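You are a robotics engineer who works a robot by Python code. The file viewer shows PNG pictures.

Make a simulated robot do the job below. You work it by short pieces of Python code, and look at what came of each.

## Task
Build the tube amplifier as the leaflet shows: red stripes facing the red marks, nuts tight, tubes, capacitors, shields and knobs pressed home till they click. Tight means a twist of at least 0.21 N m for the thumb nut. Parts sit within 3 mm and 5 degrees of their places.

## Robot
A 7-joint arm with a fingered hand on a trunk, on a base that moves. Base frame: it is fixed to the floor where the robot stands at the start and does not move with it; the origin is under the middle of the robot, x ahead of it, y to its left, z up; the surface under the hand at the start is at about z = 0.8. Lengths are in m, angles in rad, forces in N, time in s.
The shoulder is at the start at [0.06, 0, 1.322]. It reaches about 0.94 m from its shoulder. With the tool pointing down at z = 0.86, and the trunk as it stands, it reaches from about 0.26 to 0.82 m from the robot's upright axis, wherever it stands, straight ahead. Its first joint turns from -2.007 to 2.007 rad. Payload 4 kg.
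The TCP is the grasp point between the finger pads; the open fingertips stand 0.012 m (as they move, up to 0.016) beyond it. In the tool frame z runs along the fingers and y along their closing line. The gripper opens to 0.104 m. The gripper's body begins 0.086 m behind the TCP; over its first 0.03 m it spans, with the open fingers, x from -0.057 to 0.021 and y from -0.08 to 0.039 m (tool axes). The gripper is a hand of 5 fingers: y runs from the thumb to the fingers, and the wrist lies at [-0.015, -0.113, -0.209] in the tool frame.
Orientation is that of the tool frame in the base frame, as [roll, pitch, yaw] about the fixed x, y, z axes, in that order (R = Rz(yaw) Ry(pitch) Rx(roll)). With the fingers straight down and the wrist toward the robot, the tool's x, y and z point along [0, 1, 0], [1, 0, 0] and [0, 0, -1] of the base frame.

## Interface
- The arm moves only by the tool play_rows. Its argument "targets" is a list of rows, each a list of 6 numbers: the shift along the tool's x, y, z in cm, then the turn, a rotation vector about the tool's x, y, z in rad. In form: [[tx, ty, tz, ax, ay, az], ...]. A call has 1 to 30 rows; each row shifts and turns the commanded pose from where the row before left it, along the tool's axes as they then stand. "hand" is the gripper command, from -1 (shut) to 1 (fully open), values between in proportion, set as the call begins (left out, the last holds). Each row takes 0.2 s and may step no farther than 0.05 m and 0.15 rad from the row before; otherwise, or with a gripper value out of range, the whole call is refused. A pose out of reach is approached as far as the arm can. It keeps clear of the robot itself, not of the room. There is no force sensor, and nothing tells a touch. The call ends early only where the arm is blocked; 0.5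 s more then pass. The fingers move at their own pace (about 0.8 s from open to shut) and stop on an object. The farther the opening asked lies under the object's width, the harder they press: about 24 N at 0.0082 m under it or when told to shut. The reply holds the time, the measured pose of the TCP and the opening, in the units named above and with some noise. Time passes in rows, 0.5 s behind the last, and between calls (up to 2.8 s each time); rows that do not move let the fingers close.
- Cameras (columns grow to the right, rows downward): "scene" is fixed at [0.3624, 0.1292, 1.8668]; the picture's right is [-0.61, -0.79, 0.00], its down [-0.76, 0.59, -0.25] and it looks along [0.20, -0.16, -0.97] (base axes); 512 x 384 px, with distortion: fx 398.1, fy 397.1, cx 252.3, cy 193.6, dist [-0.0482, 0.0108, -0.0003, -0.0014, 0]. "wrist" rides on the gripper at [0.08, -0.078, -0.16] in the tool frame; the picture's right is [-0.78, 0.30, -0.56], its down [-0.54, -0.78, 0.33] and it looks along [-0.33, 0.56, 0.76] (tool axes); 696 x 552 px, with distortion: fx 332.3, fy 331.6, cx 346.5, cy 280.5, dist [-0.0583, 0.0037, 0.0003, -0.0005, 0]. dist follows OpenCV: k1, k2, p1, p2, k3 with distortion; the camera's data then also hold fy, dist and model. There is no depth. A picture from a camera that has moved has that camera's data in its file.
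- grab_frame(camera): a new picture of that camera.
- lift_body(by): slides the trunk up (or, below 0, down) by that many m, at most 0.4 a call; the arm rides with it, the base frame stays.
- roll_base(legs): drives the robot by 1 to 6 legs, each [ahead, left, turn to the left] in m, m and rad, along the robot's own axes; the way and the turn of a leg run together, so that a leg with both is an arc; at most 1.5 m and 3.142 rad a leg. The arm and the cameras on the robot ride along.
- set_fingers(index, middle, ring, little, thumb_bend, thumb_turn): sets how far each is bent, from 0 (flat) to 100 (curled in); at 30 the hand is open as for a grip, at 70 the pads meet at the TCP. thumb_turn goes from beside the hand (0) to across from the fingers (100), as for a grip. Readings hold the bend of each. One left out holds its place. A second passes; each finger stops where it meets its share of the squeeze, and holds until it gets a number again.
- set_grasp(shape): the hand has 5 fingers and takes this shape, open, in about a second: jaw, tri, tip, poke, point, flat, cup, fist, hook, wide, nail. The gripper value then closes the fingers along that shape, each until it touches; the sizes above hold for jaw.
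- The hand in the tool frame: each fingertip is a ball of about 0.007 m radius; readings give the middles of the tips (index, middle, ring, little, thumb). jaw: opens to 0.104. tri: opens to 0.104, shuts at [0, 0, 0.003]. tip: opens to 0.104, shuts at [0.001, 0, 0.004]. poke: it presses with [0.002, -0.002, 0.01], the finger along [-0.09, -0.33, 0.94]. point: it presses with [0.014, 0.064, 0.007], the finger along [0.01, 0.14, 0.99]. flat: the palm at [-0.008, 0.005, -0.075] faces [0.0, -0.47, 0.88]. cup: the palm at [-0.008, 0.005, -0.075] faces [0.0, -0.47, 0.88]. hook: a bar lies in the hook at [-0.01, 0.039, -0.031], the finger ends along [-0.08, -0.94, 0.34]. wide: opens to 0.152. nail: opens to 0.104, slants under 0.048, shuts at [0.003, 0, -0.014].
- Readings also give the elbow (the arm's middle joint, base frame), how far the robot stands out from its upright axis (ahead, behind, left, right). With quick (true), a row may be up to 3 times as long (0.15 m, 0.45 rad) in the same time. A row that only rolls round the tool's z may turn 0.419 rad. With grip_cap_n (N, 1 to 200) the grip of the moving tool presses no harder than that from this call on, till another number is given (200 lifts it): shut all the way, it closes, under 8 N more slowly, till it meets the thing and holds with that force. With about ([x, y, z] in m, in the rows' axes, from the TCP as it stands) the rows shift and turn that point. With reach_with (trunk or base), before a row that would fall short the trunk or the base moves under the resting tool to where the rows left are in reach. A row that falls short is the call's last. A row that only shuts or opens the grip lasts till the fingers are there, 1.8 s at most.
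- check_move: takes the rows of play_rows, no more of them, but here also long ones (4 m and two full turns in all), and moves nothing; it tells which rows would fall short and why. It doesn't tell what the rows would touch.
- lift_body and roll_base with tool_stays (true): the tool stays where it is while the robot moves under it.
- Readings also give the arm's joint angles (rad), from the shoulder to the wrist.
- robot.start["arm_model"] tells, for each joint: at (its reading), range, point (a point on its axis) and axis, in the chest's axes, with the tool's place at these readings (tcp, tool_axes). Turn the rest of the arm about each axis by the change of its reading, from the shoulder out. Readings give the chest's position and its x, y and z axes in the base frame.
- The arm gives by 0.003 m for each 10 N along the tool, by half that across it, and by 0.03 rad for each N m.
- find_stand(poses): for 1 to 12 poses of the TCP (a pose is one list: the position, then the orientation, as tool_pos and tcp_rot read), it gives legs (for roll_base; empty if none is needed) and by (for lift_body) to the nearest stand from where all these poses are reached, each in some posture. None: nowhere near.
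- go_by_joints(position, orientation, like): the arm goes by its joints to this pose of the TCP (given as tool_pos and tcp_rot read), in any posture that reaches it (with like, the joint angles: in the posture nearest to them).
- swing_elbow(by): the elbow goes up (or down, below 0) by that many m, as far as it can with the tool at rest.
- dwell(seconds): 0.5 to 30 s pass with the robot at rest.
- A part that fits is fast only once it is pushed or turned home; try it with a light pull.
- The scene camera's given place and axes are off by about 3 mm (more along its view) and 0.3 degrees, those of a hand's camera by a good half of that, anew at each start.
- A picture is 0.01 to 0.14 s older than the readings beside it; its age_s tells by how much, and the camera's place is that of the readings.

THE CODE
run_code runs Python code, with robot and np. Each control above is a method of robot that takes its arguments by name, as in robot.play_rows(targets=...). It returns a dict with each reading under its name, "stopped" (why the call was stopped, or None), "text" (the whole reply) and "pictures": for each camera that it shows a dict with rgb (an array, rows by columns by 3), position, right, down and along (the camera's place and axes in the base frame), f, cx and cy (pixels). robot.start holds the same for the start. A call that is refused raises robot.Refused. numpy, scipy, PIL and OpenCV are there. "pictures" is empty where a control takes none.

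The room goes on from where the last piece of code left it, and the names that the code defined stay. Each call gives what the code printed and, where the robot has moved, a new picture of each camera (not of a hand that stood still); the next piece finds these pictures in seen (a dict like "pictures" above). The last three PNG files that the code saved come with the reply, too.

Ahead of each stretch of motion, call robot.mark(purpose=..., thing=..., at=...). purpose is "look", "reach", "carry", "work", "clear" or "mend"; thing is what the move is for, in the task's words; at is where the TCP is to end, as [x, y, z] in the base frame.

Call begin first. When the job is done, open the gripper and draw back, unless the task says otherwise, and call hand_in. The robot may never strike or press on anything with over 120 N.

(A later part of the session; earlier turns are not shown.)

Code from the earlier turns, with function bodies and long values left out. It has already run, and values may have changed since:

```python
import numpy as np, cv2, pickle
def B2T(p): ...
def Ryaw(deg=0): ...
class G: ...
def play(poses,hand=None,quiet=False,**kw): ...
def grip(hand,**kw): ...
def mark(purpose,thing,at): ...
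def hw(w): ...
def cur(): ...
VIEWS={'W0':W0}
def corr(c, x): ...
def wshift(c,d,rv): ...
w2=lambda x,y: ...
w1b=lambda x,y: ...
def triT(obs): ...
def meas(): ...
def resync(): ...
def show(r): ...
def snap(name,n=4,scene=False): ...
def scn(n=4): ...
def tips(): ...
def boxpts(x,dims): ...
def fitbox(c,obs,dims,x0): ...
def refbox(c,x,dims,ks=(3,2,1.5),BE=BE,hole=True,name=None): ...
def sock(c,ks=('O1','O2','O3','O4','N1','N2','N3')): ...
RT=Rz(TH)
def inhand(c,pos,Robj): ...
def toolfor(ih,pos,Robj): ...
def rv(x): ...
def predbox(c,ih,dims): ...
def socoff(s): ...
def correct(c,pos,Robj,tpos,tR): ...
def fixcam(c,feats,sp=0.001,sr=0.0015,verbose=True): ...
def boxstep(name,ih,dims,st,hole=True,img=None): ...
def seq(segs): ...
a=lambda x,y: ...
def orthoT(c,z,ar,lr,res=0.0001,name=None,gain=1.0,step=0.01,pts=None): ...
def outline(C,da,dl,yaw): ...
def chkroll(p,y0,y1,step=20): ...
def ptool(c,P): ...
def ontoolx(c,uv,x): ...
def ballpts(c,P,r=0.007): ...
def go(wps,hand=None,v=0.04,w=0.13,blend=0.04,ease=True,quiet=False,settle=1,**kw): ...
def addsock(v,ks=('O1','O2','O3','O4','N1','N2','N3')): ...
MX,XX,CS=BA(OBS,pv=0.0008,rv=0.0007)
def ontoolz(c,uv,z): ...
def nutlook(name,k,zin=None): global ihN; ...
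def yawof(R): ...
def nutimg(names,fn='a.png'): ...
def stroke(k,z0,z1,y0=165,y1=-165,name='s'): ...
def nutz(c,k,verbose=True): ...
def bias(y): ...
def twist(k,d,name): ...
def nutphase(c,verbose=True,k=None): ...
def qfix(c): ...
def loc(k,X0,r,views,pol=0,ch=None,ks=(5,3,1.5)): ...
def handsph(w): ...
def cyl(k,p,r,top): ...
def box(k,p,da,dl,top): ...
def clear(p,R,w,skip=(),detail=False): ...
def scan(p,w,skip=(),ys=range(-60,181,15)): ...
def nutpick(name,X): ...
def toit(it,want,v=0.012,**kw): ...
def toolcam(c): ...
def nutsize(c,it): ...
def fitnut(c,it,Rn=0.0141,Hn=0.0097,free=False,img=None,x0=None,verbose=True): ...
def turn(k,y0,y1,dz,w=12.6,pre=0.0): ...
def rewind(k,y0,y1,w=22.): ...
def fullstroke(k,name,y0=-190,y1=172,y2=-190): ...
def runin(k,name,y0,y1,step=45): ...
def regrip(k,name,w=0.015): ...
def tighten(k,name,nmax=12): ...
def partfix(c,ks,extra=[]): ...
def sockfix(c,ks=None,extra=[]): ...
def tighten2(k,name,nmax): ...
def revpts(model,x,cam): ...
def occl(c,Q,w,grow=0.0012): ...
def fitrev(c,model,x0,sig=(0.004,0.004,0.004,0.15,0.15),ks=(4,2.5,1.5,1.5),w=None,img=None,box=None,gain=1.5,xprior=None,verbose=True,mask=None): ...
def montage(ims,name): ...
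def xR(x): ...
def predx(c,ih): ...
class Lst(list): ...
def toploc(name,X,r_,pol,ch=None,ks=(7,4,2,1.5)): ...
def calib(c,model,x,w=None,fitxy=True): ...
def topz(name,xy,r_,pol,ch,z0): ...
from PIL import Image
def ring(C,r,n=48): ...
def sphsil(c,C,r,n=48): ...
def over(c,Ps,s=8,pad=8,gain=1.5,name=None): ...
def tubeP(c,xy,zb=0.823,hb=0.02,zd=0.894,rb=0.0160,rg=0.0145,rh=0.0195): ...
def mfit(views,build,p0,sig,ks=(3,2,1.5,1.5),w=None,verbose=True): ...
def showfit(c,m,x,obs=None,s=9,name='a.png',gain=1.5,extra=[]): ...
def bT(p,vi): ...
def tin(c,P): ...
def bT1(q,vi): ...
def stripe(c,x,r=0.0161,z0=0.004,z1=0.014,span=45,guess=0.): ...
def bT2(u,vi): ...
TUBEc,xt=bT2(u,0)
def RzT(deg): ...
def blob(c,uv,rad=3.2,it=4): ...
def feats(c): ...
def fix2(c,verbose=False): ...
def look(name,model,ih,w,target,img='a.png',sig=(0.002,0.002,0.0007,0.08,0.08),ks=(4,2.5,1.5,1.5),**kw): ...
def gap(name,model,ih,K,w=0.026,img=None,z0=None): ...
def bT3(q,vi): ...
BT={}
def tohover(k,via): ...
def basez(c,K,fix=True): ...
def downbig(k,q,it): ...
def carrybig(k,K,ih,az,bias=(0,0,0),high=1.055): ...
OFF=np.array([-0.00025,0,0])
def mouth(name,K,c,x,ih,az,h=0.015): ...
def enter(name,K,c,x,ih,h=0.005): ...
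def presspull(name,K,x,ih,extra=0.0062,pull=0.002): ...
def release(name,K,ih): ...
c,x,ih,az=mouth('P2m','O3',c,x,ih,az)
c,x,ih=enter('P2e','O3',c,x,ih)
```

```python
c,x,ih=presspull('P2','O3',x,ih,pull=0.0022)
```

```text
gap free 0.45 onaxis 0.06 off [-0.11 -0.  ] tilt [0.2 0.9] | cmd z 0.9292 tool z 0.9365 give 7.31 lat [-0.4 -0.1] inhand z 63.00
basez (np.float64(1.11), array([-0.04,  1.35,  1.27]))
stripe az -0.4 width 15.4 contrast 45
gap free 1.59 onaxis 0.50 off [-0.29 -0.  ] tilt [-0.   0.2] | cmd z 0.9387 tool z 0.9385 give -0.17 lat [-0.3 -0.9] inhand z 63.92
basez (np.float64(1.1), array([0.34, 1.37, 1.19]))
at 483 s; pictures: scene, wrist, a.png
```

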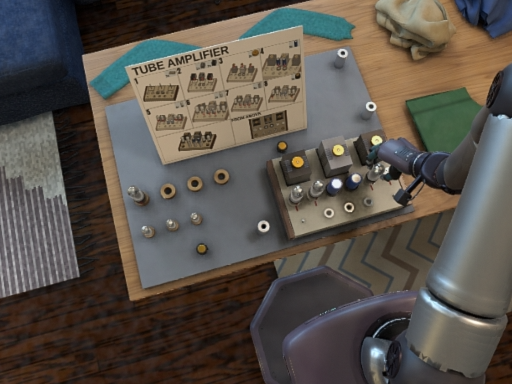

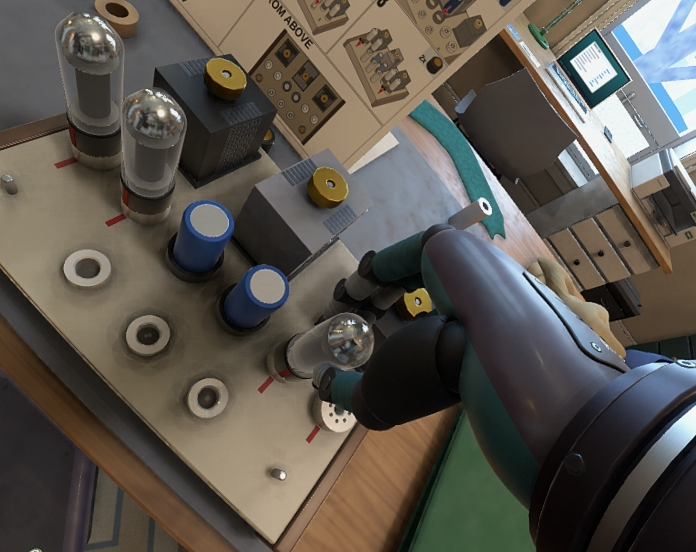

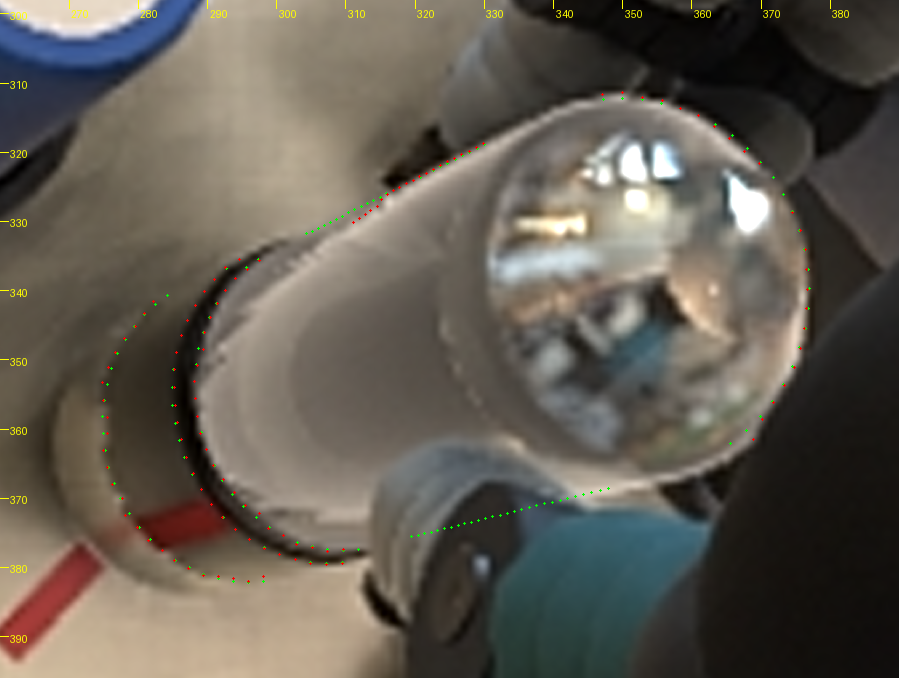

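```python
cyl('BO3',XX['O3'],0.0152,0.962);G.pins=['O4']
q=mfit([VIEWS['P2h'],VIEWS['P2g']],bT3,[0.620,0.468,0.8262],[.003,.003,.0002],ks=(4,2.5,1.5),verbose=False);BT['P1']=q+[0.002,0,0];print(q)
p0=release('P2r','O3',ih)
R20=Ryaw(30)
q,it=tohover('P1',[(np.r_[p0[:2],1.0],G.R.copy()),(np.r_[0.55,0.15,1.005],Ryaw(25)),(np.r_[0.60,0.38,0.99],R20)])
```

```text
[0.6218 0.4688 0.8202]
t 484.5 cmd [ 0.4909 -0.1288  0.9387] err mm [ 0.35 -1.53  1.55] deg [0.07 0.01 0.48] w 0.0475 q [ 0.53  1.07 -0.22  1.94 -1.27 -0.76  0.4 ] stop None
gap free 1.88 onaxis 1.04 off [-0.2  -0.05] tilt [-0.4 -0.2] | cmd z 0.9387 tool z 0.9402 give 1.47 lat [-0.2 -1.1] inhand z 65.28
basez (np.float64(1.08), array([0.41, 1.22, 1.2 ]))
t 489.3 cmd [0.6238 0.4688 0.93  ] err mm [-4.35  2.28  4.95] deg [ 0.07 -0.1   0.51] w 0.0475 q [-0.83  1.23 -0.18  1.32  0.01 -0.04  0.29] stop None
res [(26, -0.33, 0.33), (25, 0.03, 0.13), (26, 0.31, 0.31), (25, 0.25, 0.52), (22, -0.01, 0.15), (8, 0.87, 0.87), (26, -0.01, 0.19)]
[0.6225 0.4673 0.8185] [-4.8302  0.6012 43.9891]
at 489 s; pictures: scene, wrist, a.png
```

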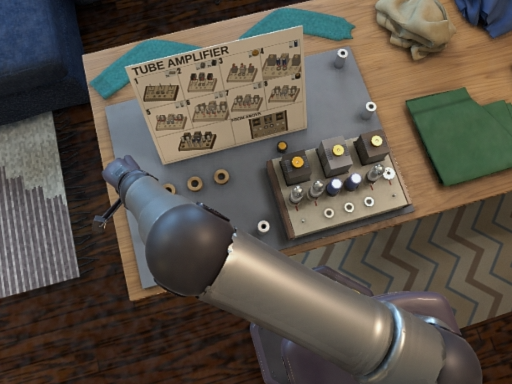

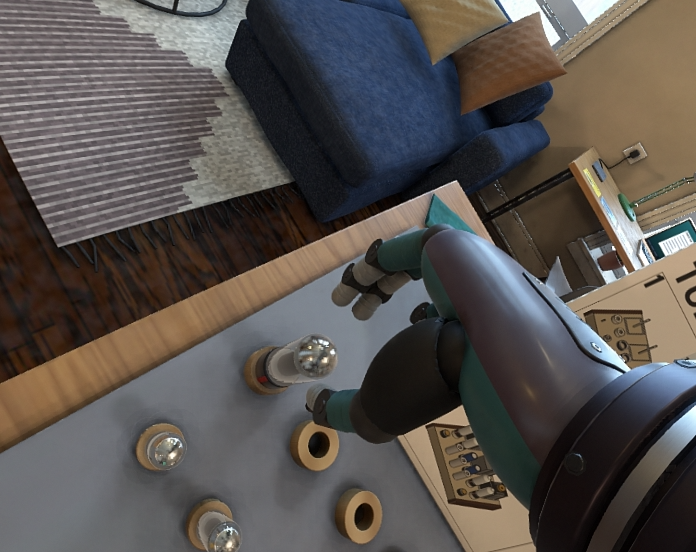

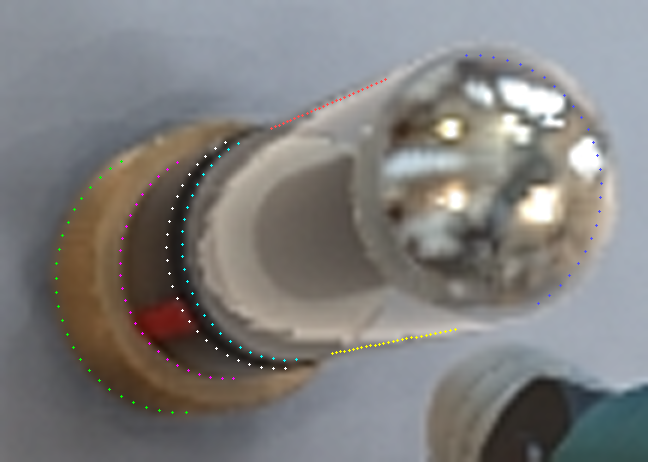

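```python
c=VIEWS['P1h']
q=mfit([c],bT3,[0.6205,0.4695,0.8262],[.003,.003,.0005],w=[0.049]);showfit(c,*bT3(q,0),s=6)
it=tin(c,q+[0,0,0.0725]);print(np.round(q,4),it*1e3)
```

```text
res [(26, -0.1, 0.1), (26, 0.02, 0.13), (26, 0.14, 0.14), (23, 0.7, 0.7), (23, 0.43, 0.43), (11, -0.43, 0.49), (26, -0.2, 0.2)]
[0.62   0.4681 0.826 ] [-2.8935 -1.1242 36.4516]
at 489 s; pictures: a.png
```

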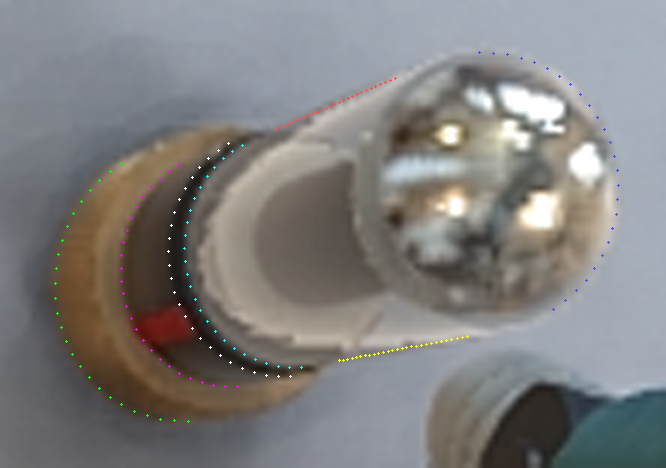

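```python
q,it,ih,az=downbig('P1',q,it)
```

```text
t 490.9 cmd [0.6237 0.4648 0.8845] err mm [-2.59  1.22  2.22] deg [ 0.07 -0.11  0.51] w 0.0475 q [-0.83  1.34 -0.18  1.26  0.02 -0.09  0.3 ] stop None
res [(26, -0.14, 0.14), (26, 0.15, 0.19), (26, 0.09, 0.16), (22, 0.4, 0.44), (18, 0.38, 0.38), (13, -0.07, 0.5), (26, -0.11, 0.16)]
[0.6222 0.4685 0.8249] [  1.5387   2.2039 -10.6292]
stripe az -0.0 width 16.0 contrast 55
at 491 s; pictures: scene, wrist, a.png
```

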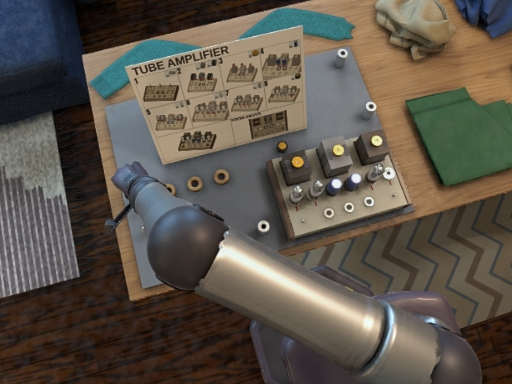

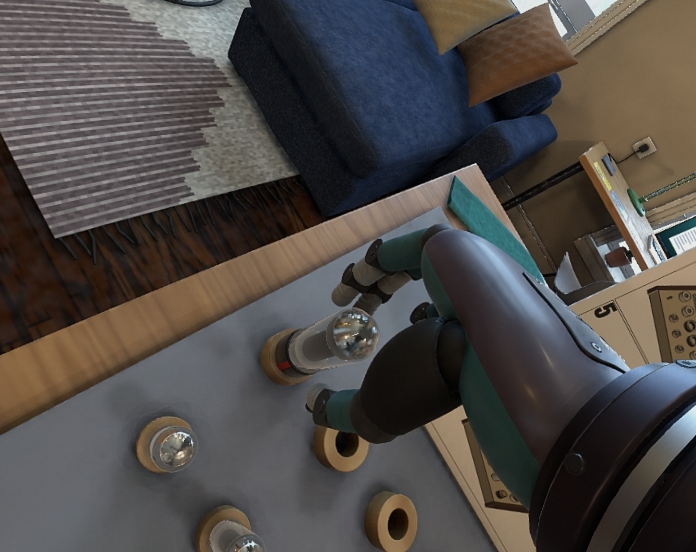

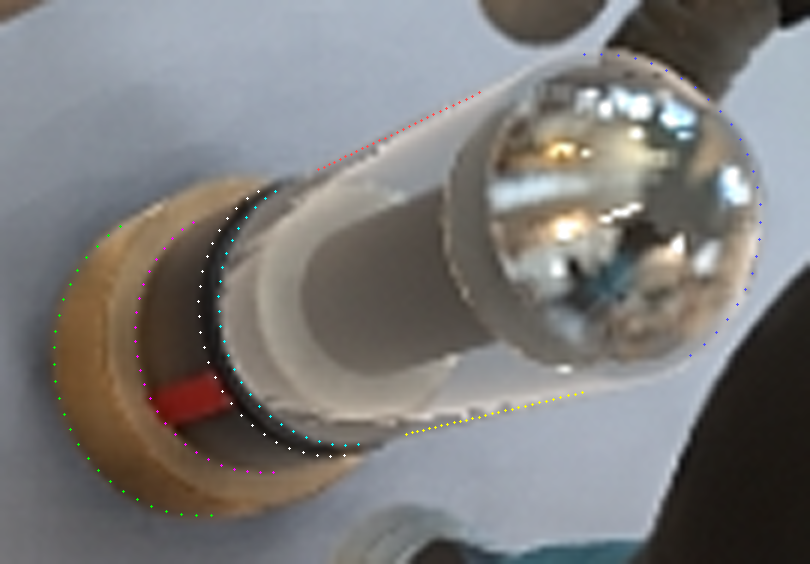

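```python
_grip=grip
d=it-np.array([0.0005,0.001,-0.009]);pn=G.p+G.R@d
play([(pn,G.R.copy())]*4,hand=hw(0.016))
ih=(ih[0]-d,ih[1])
grip=lambda *a,**k:None
try: c,x,ih,az=carrybig('P1','O4',ih,az,bias=(-0.0008,-0.001,0.0012))
finally: grip=_grip
```

```text
t 492.3 cmd [0.6242 0.4663 0.8862] err mm [-4.33  1.1   2.85] deg [ 0.06 -0.09  0.46] w 0.0219 q [-0.83  1.34 -0.18  1.26  0.02 -0.09  0.3 ] stop None
t 497.9 cmd [ 0.4892 -0.1801  0.9548] err mm [ 0.82 -0.1   3.1 ] deg [ 0.02 -0.08  0.47] w 0.0227 q [ 1.02  1.05  0.21  1.81 -1.96 -0.51  0.58] stop None
fix n 12 rms 0.08 true-cmd mm [-1.    0.4   2.77] [ 0.02 -0.17  0.61]
O42 O43 N1 N2 N3 C1 C2
fit [ 0.4892 -0.1804  0.8957] tilt [-1.84 -1.8 ] sd [0.2  0.14 0.58 0.16 0.29] res [(20, 0.23), (25, -0.01), (1, -0.78), (26, 0.02), (17, -0.35), (25, -0.12)]
in hand [-1.03  0.31 61.89] was [ 0.49  0.83 62.5 ] | off target mm [ 0.29 -0.15 22.69]
stripe az -1.4 width 15.3 contrast 57
at 498 s; pictures: scene, wrist, a.png
```

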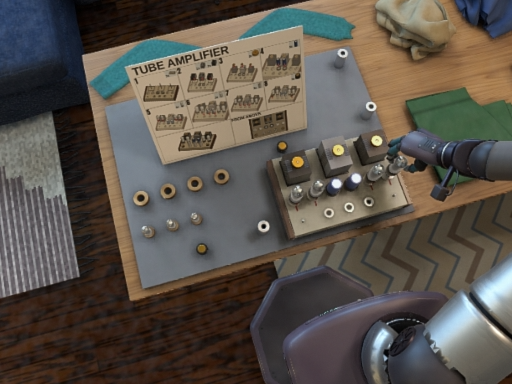

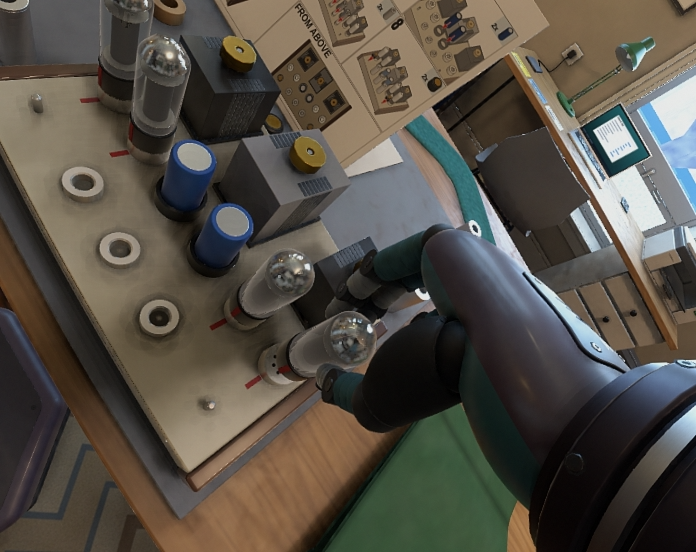

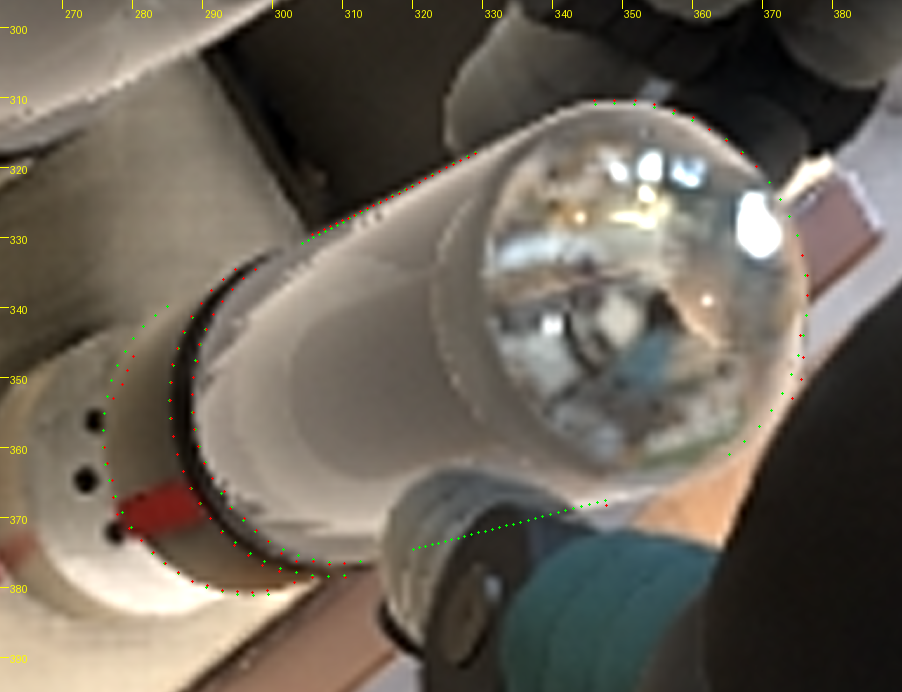

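```python
print(B2T(np.array(G.r['elbow'])))
c,x,ih,az=mouth('P1m','O4',c,x,ih,az)
```

```text
[ 0.2897 -0.2219  1.4942]
t 499.2 cmd [ 0.4905 -0.1818  0.9471] err mm [0.95 0.22 1.91] deg [-0.06 -0.21  0.31] w 0.0228 q [ 0.98  1.08  0.16  1.76 -2.01 -0.56  0.67] stop None
fix n 10 rms 0.06 true-cmd mm [-0.41 -0.68  2.2 ] [-0.09 -0.38  0.51]
N1 N2 N3 C1 C2
fit [ 0.4888 -0.1813  0.8877] tilt [-0.13  0.32] sd [0.17 0.12 0.57 0.15 0.31] res [(13, 0.11), (25, 0.03), (1, -0.53), (24, 0.02), (18, -0.1), (26, -0.06)]
in hand [-0.72 -0.14 61.66] was [-1.03  0.31 61.89] | off target mm [ 0.18 -1.08 14.62]
stripe az -1.6 width 15.0 contrast 55
at 499 s; pictures: scene, wrist, a.png
```

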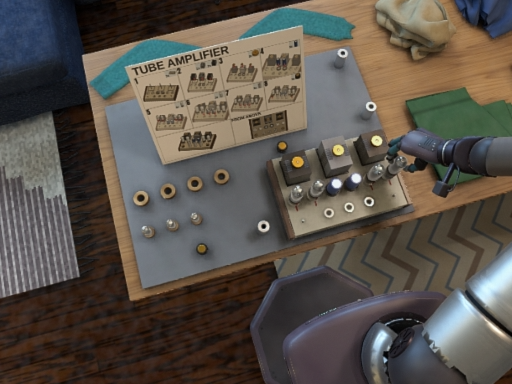

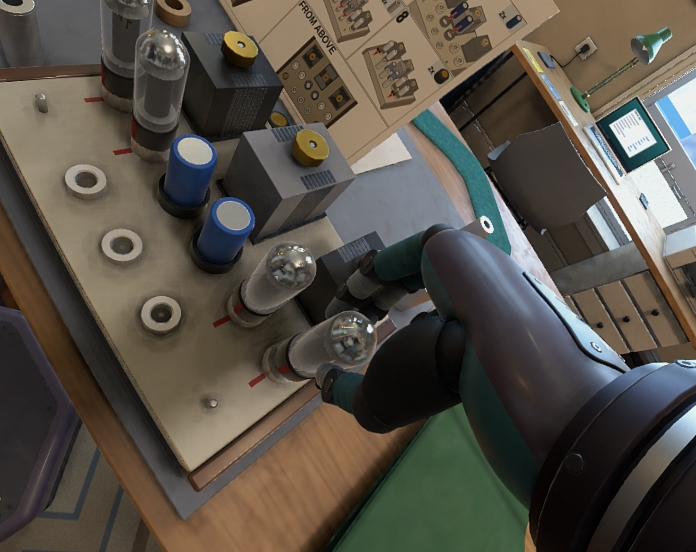

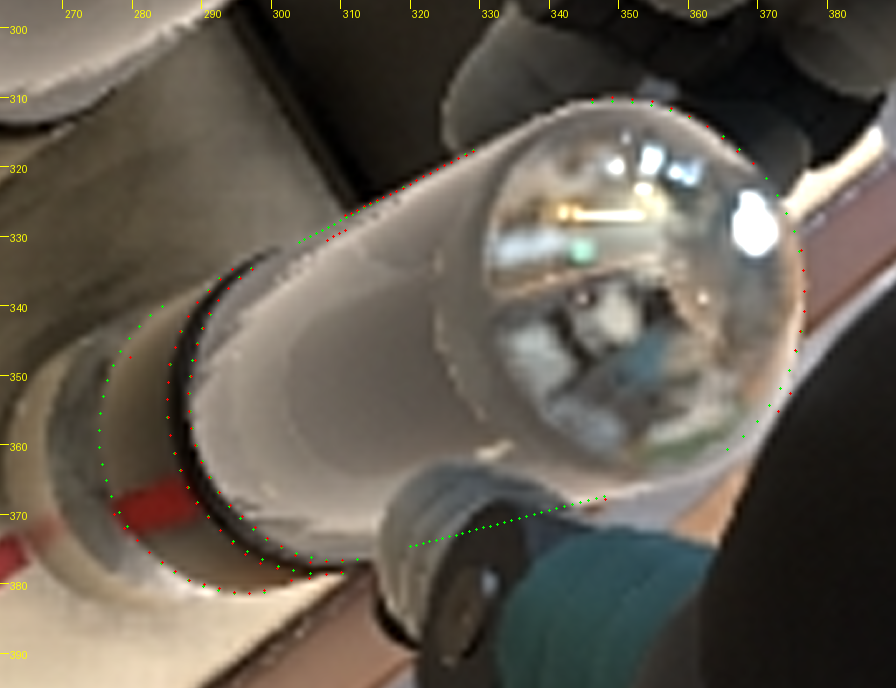

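```python
mark('work','big tube',np.r_[cur()[:2],0.932])
p_,R_=correct(c,x[:3],np.eye(3),XX['O4']+OFF+[0,0,0.005],RzT(1.0))
go([(np.r_[p_[:2],cur()[2]-0.001],R_),(p_,R_)],v=0.004,settle=0,blend=0.001,quiet=True)
c,x,ih=gap('P1e',TUBEc,ih,XX['O4'],img='a.png');print(G.r['gripper_width'],G.r['bend'])
```

```text
gap free 4.79 onaxis 2.96 off [-0.13  0.42] tilt [-0.7 -0. ] | cmd z 0.9375 tool z 0.9389 give 1.41 lat [-0.3  0.4] inhand z 61.05
0.0231 [61.0, 63.0, 100.0, 100.0, 59.0, 100.0]
at 501 s; pictures: scene, wrist, a.png
```

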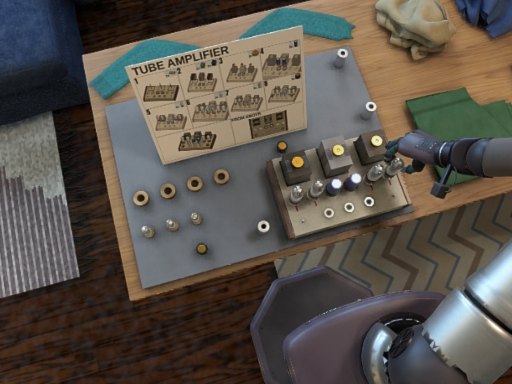

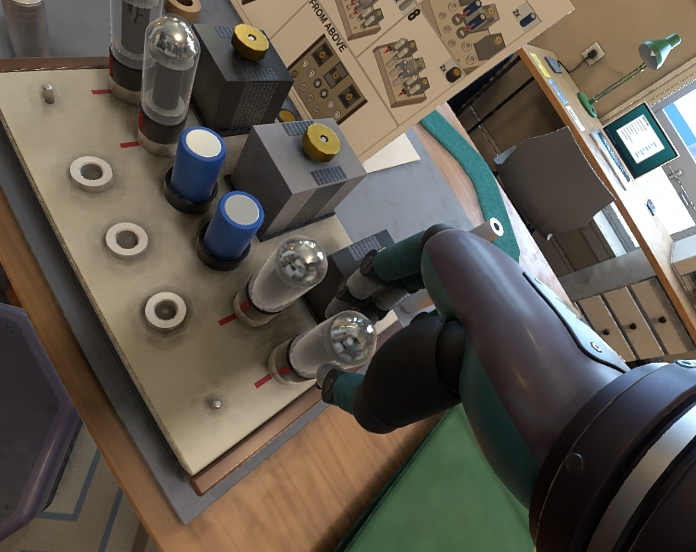

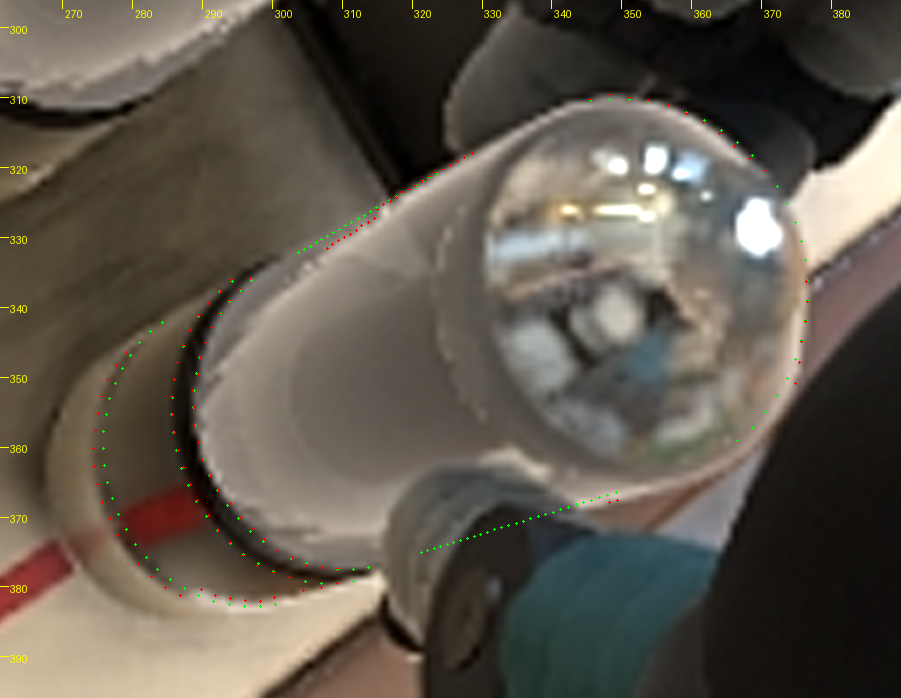

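```python
c,x,ih=presspull('P1','O4',x,ih,pull=0.0022)
```

```text
gap free 0.36 onaxis 0.43 off [-0.01 -0.07] tilt [-0.2  0.6] | cmd z 0.9277 tool z 0.9345 give 6.77 lat [-0.3 -0.1] inhand z 61.05
basez (np.float64(0.9), array([0.07, 1.11, 1.01]))
stripe az -0.3 width 15.2 contrast 48
gap free 1.14 onaxis 0.81 off [-0.13 -0.18] tilt [-0.4  0.1] | cmd z 0.9367 tool z 0.9357 give -0.91 lat [-0.4 -0.3] inhand z 61.57
basez (np.float64(0.94), array([0.28, 1.06, 1.07]))
at 503 s; pictures: scene, wrist, a.png
```

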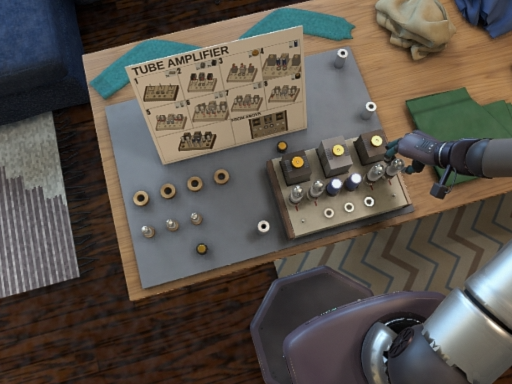

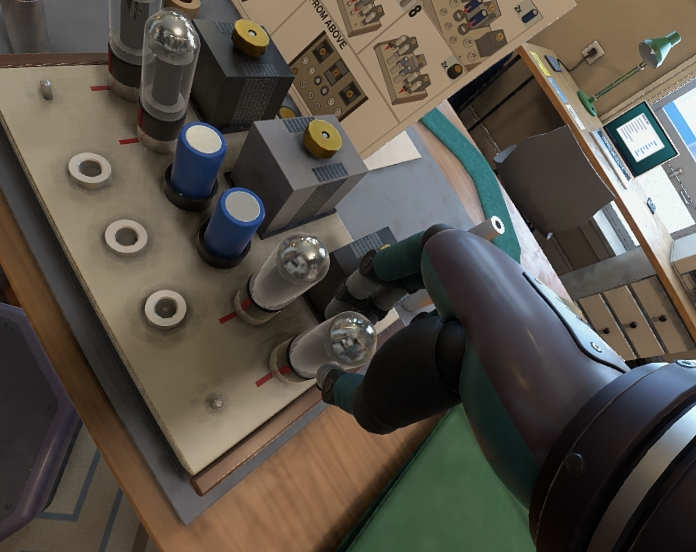

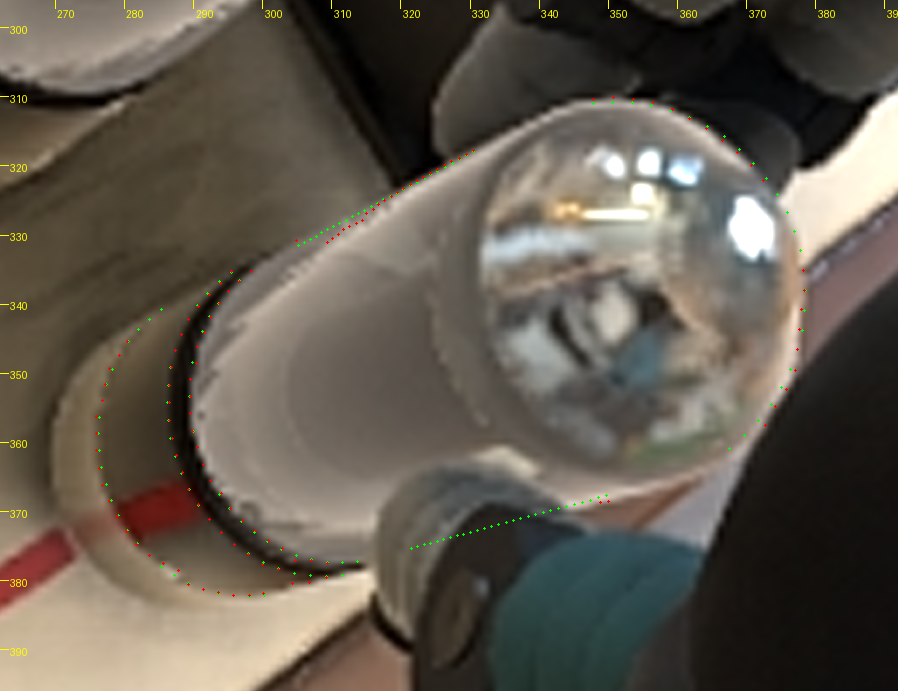

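```python
cyl('BO4',XX['O4'],0.0152,0.962);G.pins=[]
p0=release('P1r','O4',ih)
def sP(c,xy,zh=0.818,rh=0.0155,rg=0.0105,zd=0.856):
    return [ring(np.r_[xy,0.809],rh),ring(np.r_[xy,zh],rh),ring(np.r_[xy,zh],rg),sphsil(c,np.r_[xy,zd],rg)]
G.pins=['O2','O3','O4'];vs=[fix2(VIEWS['p5']),fix2(VIEWS['P3m']),VIEWS['P2h'],VIEWS['P1h']];G.pins=[]
ims=[over(v,sP(v,[0.5255,0.339]),9,pad=8) for v in vs[:3]]+[over(vs[3],sP(vs[3],[0.5265,0.4695]),9,pad=8)]
H=max(i.shape[0] for i in ims);Image.fromarray(np.hstack([np.pad(i,((0,H-i.shape[0]),(0,4),(0,0))) for i in ims])).save('a.png')
```

```text
t 504.3 cmd [ 0.4904 -0.1807  0.9367] err mm [-0.19  0.37 -1.41] deg [ 0.13 -0.22  0.39] w 0.0483 q [ 0.98  1.12  0.16  1.74 -2.03 -0.56  0.66] stop None
gap free 1.87 onaxis 1.13 off [-0.47 -0.04] tilt [-0.1  0.1] | cmd z 0.9367 tool z 0.9363 give -0.31 lat [-0.7  0.5] inhand z 61.41
basez (np.float64(0.89), array([-0.06,  1.12,  1.08]))
fix n 13 rms 0.09 true-cmd mm [-0.82 -0.38  1.77] [ 0.49 -0.2   0.44]
O22 O23 O24 O25 O26 O33 O36 N1 C1 C2
fix n 17 rms 0.08 true-cmd mm [-1.03 -1.24  1.22] [0.33 0.09 0.52]
O30 O31 O33 O34 O35 O36 O37 O40 O41 O43 O47 N1 N2 C2
at 504 s; pictures: scene, wrist
```

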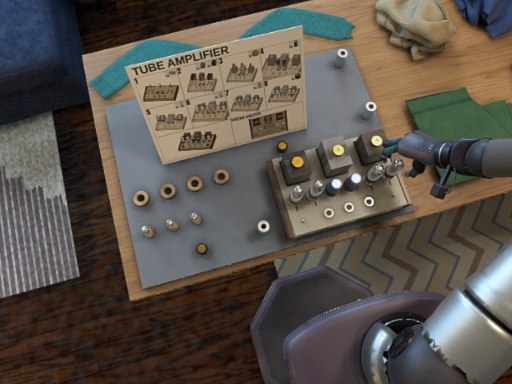

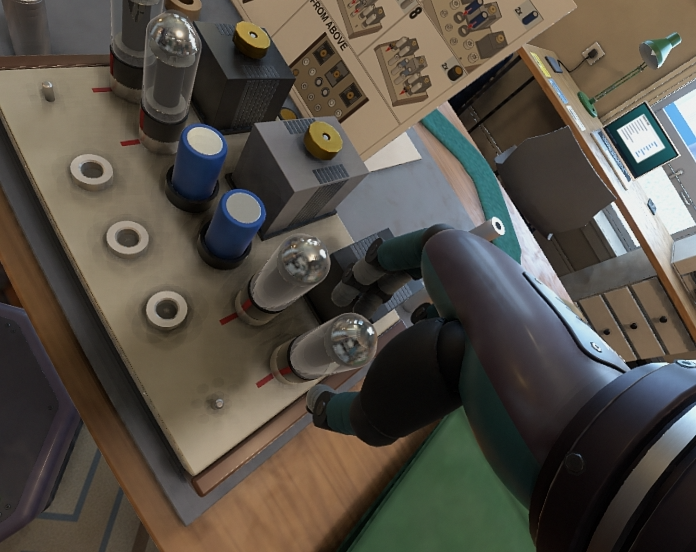

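```python
print([i.shape for i in ims])
def hcat(ims,name):
    H=max(i.shape[0] for i in ims);Image.fromarray(np.hstack([np.pad(i,((0,H-i.shape[0]),(0,4),(0,0))) for i in ims])).save(name)
hcat(ims[:2],'a.png');hcat(ims[2:],'b.png')
```

```text
[(747, 531, 3), (810, 540, 3), (675, 693, 3), (594, 621, 3)]
at 504 s; pictures: a.png, b.png
```

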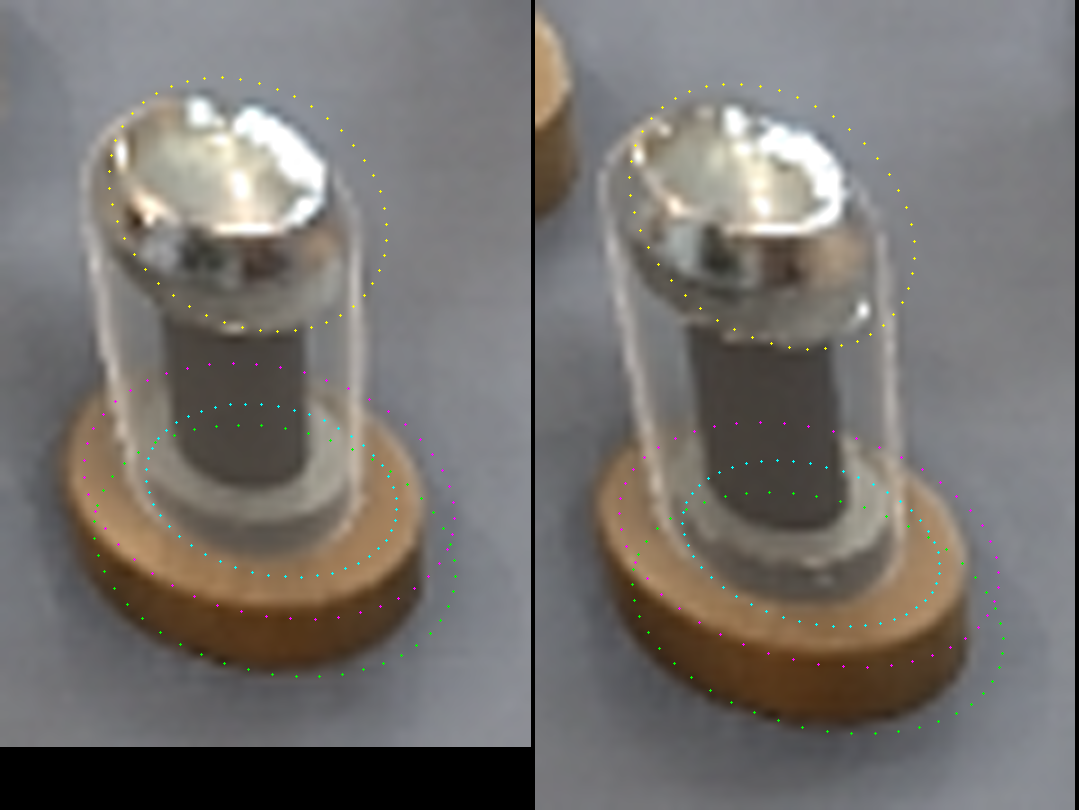

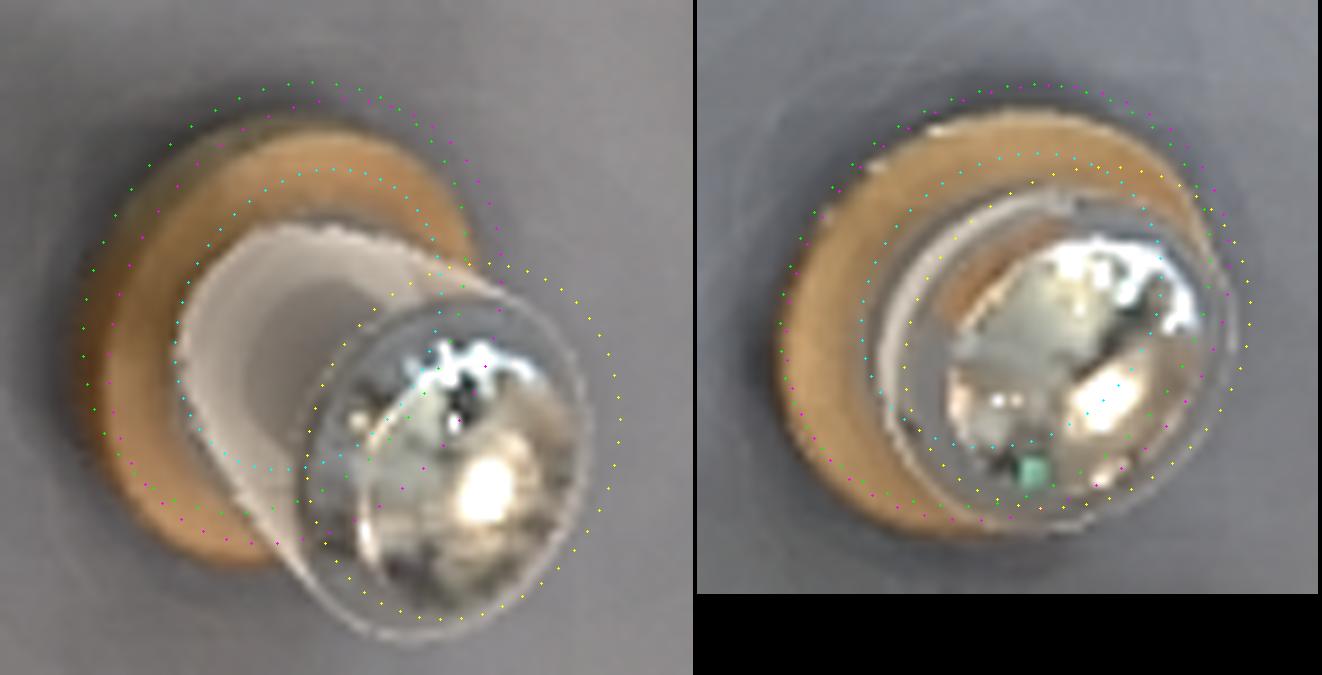

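```python
from scipy.spatial.transform import Rotation as Rot
def Rt(yaw,lean=0.):
    """tool down at yaw, leaned so that the hand's body moves toward the robot (about the table's l axis)"""
    D=Rot.from_rotvec([0,-np.radians(lean),0]).as_matrix()
    return RT@D@RT.T@Ryaw(yaw)
print(RT.T@Rt(90,20)[:,2])
print(np.round(handsph(0.034),3) if isinstance(handsph(0.034),np.ndarray) else handsph(0.034))
for lean in (0,15):
  for k in ['N1','N2','N3']:
    print(lean,k,' '.join('%d:%d'%(y,round(clear(np.r_[XX[k][:2],0.901],Rt(y,lean),0.034)[0]*1e3)) for y in range(-180,180,15)))
```

```text
[ 0.342   0.     -0.9397]
[[ 0.008  0.024  0.004  0.007]
 [ 0.008  0.025  0.001  0.007]
 [ 0.008  0.027 -0.002  0.008]
 [ 0.008  0.028 -0.006  0.008]
 [ 0.008  0.029 -0.009  0.008]
 [ 0.008  0.031 -0.012  0.008]
 [ 0.008  0.031 -0.012  0.008]
 [ 0.008  0.032 -0.017  0.009]
 [ 0.008  0.034 -0.021  0.009]
 [ 0.008  0.035 -0.026  0.009]
 [ 0.008  0.037 -0.03   0.009]
 [ 0.008  0.038 -0.035  0.01 ]
 [ 0.008  0.038 -0.035  0.01 ]
 [ 0.008  0.036 -0.043  0.01 ]
 [ 0.008  0.034 -0.051  0.01 ]
 [ 0.008  0.031 -0.06   0.011]
 [ 0.008  0.029 -0.068  0.012]
 [ 0.008  0.027 -0.076  0.012]
 [-0.009  0.024  0.004  0.007]
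 [-0.009  0.025  0.001  0.007]
 [-0.009  0.027 -0.002  0.008]
 [-0.009  0.028 -0.006  0.008]
 [-0.009  0.029 -0.009  0.008]
 [-0.009  0.031 -0.012  0.008]
 [-0.009  0.031 -0.012  0.008]
 [-0.009  0.032 -0.017  0.009]
 [-0.009  0.034 -0.021  0.009]
 [-0.009  0.035 -0.026  0.009]
 [-0.009  0.037 -0.03   0.009]
 [-0.009  0.038 -0.035  0.01 ]
 [-0.009  0.038 -0.035  0.01 ]
 [-0.009  0.036 -0.043  0.01 ]
 [-0.009  0.034 -0.051  0.01 ]
 [-0.009  0.031 -0.06   0.011]
 [-0.009  0.029 -0.068  0.012]
 [-0.009  0.027 -0.076  0.012]
 [-0.027  0.026 -0.078  0.012]
 [-0.027  0.025 -0.07   0.012]
 [-0.027  0.024 -0.063  0.011]
 [-0.027  0.023 -0.055  0.01 ]
 [-0.027  0.022 -0.048  0.01 ]
 [-0.027  0.021 -0.04   0.01 ]
 [-0.027  0.021 -0.04   0.01 ]
 [-0.027  0.016 -0.04   0.009]
 [-0.027  0.012 -0.04   0.009]
 [-0.026  0.007 -0.041  0.009]
 [-0.026  0.003 -0.041  0.009]
 [-0.026 -0.002 -0.041  0.008]
 [-0.026 -0.002 -0.041  0.008]
 [-0.026 -0.003 -0.044  0.008]
 [-0.026 -0.004 -0.047  0.008]
 [-0.026 -0.005 -0.049  0.008]
 [-0.026 -0.006 -0.052  0.008]
 [-0.026 -0.007 -0.055  0.008]
 [-0.046  0.02  -0.085  0.012]
 [-0.045  0.019 -0.078  0.011]
 [-0.045  0.019 -0.071  0.011]
 [-0.044  0.018 -0.064  0.01 ]
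 [-0.044  0.018 -0.057  0.01 ]
 [-0.043  0.017 -0.05   0.009]
 [-0.043  0.017 -0.05   0.009]
 [-0.042  0.013 -0.049  0.009]
 [-0.042  0.009 -0.049  0.009]
 [-0.041  0.005 -0.048  0.008]
 [-0.041  0.001 -0.048  0.008]
 [-0.04  -0.003 -0.047  0.008]
 [-0.04  -0.003 -0.047  0.008]
 [-0.039 -0.004 -0.049  0.008]
 [-0.039 -0.005 -0.051  0.008]
 [-0.038 -0.006 -0.054  0.008]
 [-0.038 -0.007 -0.056  0.008]
 [-0.037 -0.008 -0.058  0.008]
 [ 0.    -0.024  0.003  0.008]
 [ 0.    -0.026 -0.001  0.008]
 [ 0.    -0.029 -0.006  0.009]
 [ 0.    -0.031 -0.01   0.01 ]
 [ 0.    -0.033 -0.015  0.01 ]
 [ 0.    -0.035 -0.019  0.01 ]
 [ 0.    -0.035 -0.019  0.01 ]
 [ 0.    -0.037 -0.025  0.011]
 [ 0.    -0.039 -0.03   0.012]
 [ 0.    -0.041 -0.036  0.012]
 [ 0.    -0.043 -0.041  0.012]
 [ 0.    -0.045 -0.047  0.013]
 [ 0.    -0.045 -0.047  0.013]
 [ 0.    -0.046 -0.054  0.014]
 [ 0.    -0.047 -0.06   0.016]
 [ 0.    -0.048 -0.067  0.017]
 [ 0.    -0.049 -0.073  0.019]
 [ 0.    -0.05  -0.08   0.02 ]
 [ 0.    -0.05  -0.08   0.02 ]
 [ 0.    -0.051 -0.086  0.02 ]
 [ 0.    -0.052 -0.092  0.021]
 [ 0.    -0.053 -0.098  0.021]
 [ 0.    -0.054 -0.104  0.022]
 [ 0.    -0.055 -0.11   0.022]
 [ 0.003  0.02  -0.09   0.018]
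 [ 0.003  0.01  -0.096  0.018]
 [ 0.003 -0.    -0.101  0.019]
 [ 0.003 -0.01  -0.107  0.019]
 [ 0.003 -0.02  -0.112  0.02 ]
 [ 0.003 -0.03  -0.118  0.02 ]
 [ 0.003 -0.03  -0.118  0.02 ]
 [ 0.001 -0.038 -0.125  0.023]
 [-0.001 -0.046 -0.133  0.026]
 [-0.003 -0.054 -0.14   0.029]
 [-0.005 -0.062 -0.148  0.032]
 [-0.007 -0.07  -0.155  0.035]
 [-0.018  0.02  -0.09   0.018]
 [-0.018  0.01  -0.096  0.018]
 [-0.018 -0.    -0.101  0.019]
 [-0.018 -0.01  -0.107  0.019]
 [-0.018 -0.02  -0.112  0.02 ]
 [-0.018 -0.03  -0.118  0.02 ]
 [-0.018 -0.03  -0.118  0.02 ]
 [-0.018 -0.038 -0.125  0.023]
 [-0.018 -0.046 -0.133  0.026]
 [-0.017 -0.054 -0.14   0.029]
 [-0.017 -0.062 -0.148  0.032]
 [-0.017 -0.07  -0.155  0.035]
 [-0.04   0.02  -0.09   0.018]
 [-0.04   0.01  -0.096  0.018]
 [-0.04  -0.    -0.101  0.019]
 [-0.04  -0.01  -0.107  0.019]
 [-0.04  -0.02  -0.112  0.02 ]
 [-0.04  -0.03  -0.118  0.02 ]
 [-0.04  -0.03  -0.118  0.02 ]
 [-0.038 -0.038 -0.125  0.023]
 [-0.035 -0.046 -0.133  0.026]
 [-0.033 -0.054 -0.14   0.029]
 [-0.03  -0.062 -0.148  0.032]
 [-0.028 -0.07  -0.155  0.035]
 [-0.015 -0.07  -0.155  0.045]
 [-0.015 -0.079 -0.166  0.047]
 [-0.015 -0.087 -0.177  0.049]
 [-0.015 -0.096 -0.187  0.051]
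 [-0.015 -0.104 -0.198  0.053]
 [-0.015 -0.113 -0.209  0.055]
 [ 0.08  -0.078 -0.165  0.035]
 [ 0.07  -0.08  -0.168  0.032]
 [ 0.06  -0.083 -0.171  0.029]
 [ 0.05  -0.085 -0.174  0.026]
 [ 0.04  -0.088 -0.177  0.023]
 [ 0.03  -0.09  -0.18   0.02 ]]
0 N1 -180:-6 -165:-14 -150:-13 -135:-4 -120:7 -105:20 -90:26 -75:17 -60:10 -45:6 -30:8 -15:6 0:0 15:-1 30:-1 45:0 60:1 75:-5 90:-9 105:-3 120:-1 135:4 150:3 165:5
0 N2 -180:8 -165:3 -150:2 -135:7 -120:15 -105:23 -90:26 -75:17 -60:10 -45:6 -30:6 -15:5 0:6 15:5 30:6 45:6 60:10 75:16 90:17 105:21 120:14 135:7 150:2 165:3
0 N3 -180:-5 -165:5 -150:3 -135:7 -120:15 -105:24 -90:24 -75:15 -60:7 -45:0 -30:-1 -15:-1 0:0 15:2 30:-4 45:-9 60:-5 75:-1 90:3 105:10 120:7 135:-5 150:-14 165:-14
15 N1 -180:6 -165:2 -150:4 -135:12 -120:21 -105:27 -90:27 -75:21 -60:16 -45:13 -30:14 -15:13 0:9 15:9 30:8 45:10 60:15 75:8 90:6 105:10 120:13 135:14 150:11 165:12
15 N2 -180:15 -165:11 -150:10 -135:14 -120:21 -105:27 -90:26 -75:21 -60:16 -45:12 -30:13 -15:12 0:12 15:13 30:13 45:12 60:16 75:21 90:26 105:27 120:21 135:14 150:10 165:11
15 N3 -180:7 -165:12 -150:11 -135:15 -120:21 -105:27 -90:26 -75:20 -60:15 -45:10 -30:8 -15:9 0:9 15:13 30:12 45:6 60:7 75:11 90:14 105:21 120:20 135:12 150:4 165:2
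at 504 s; pictures: none, as the robot has not moved
```

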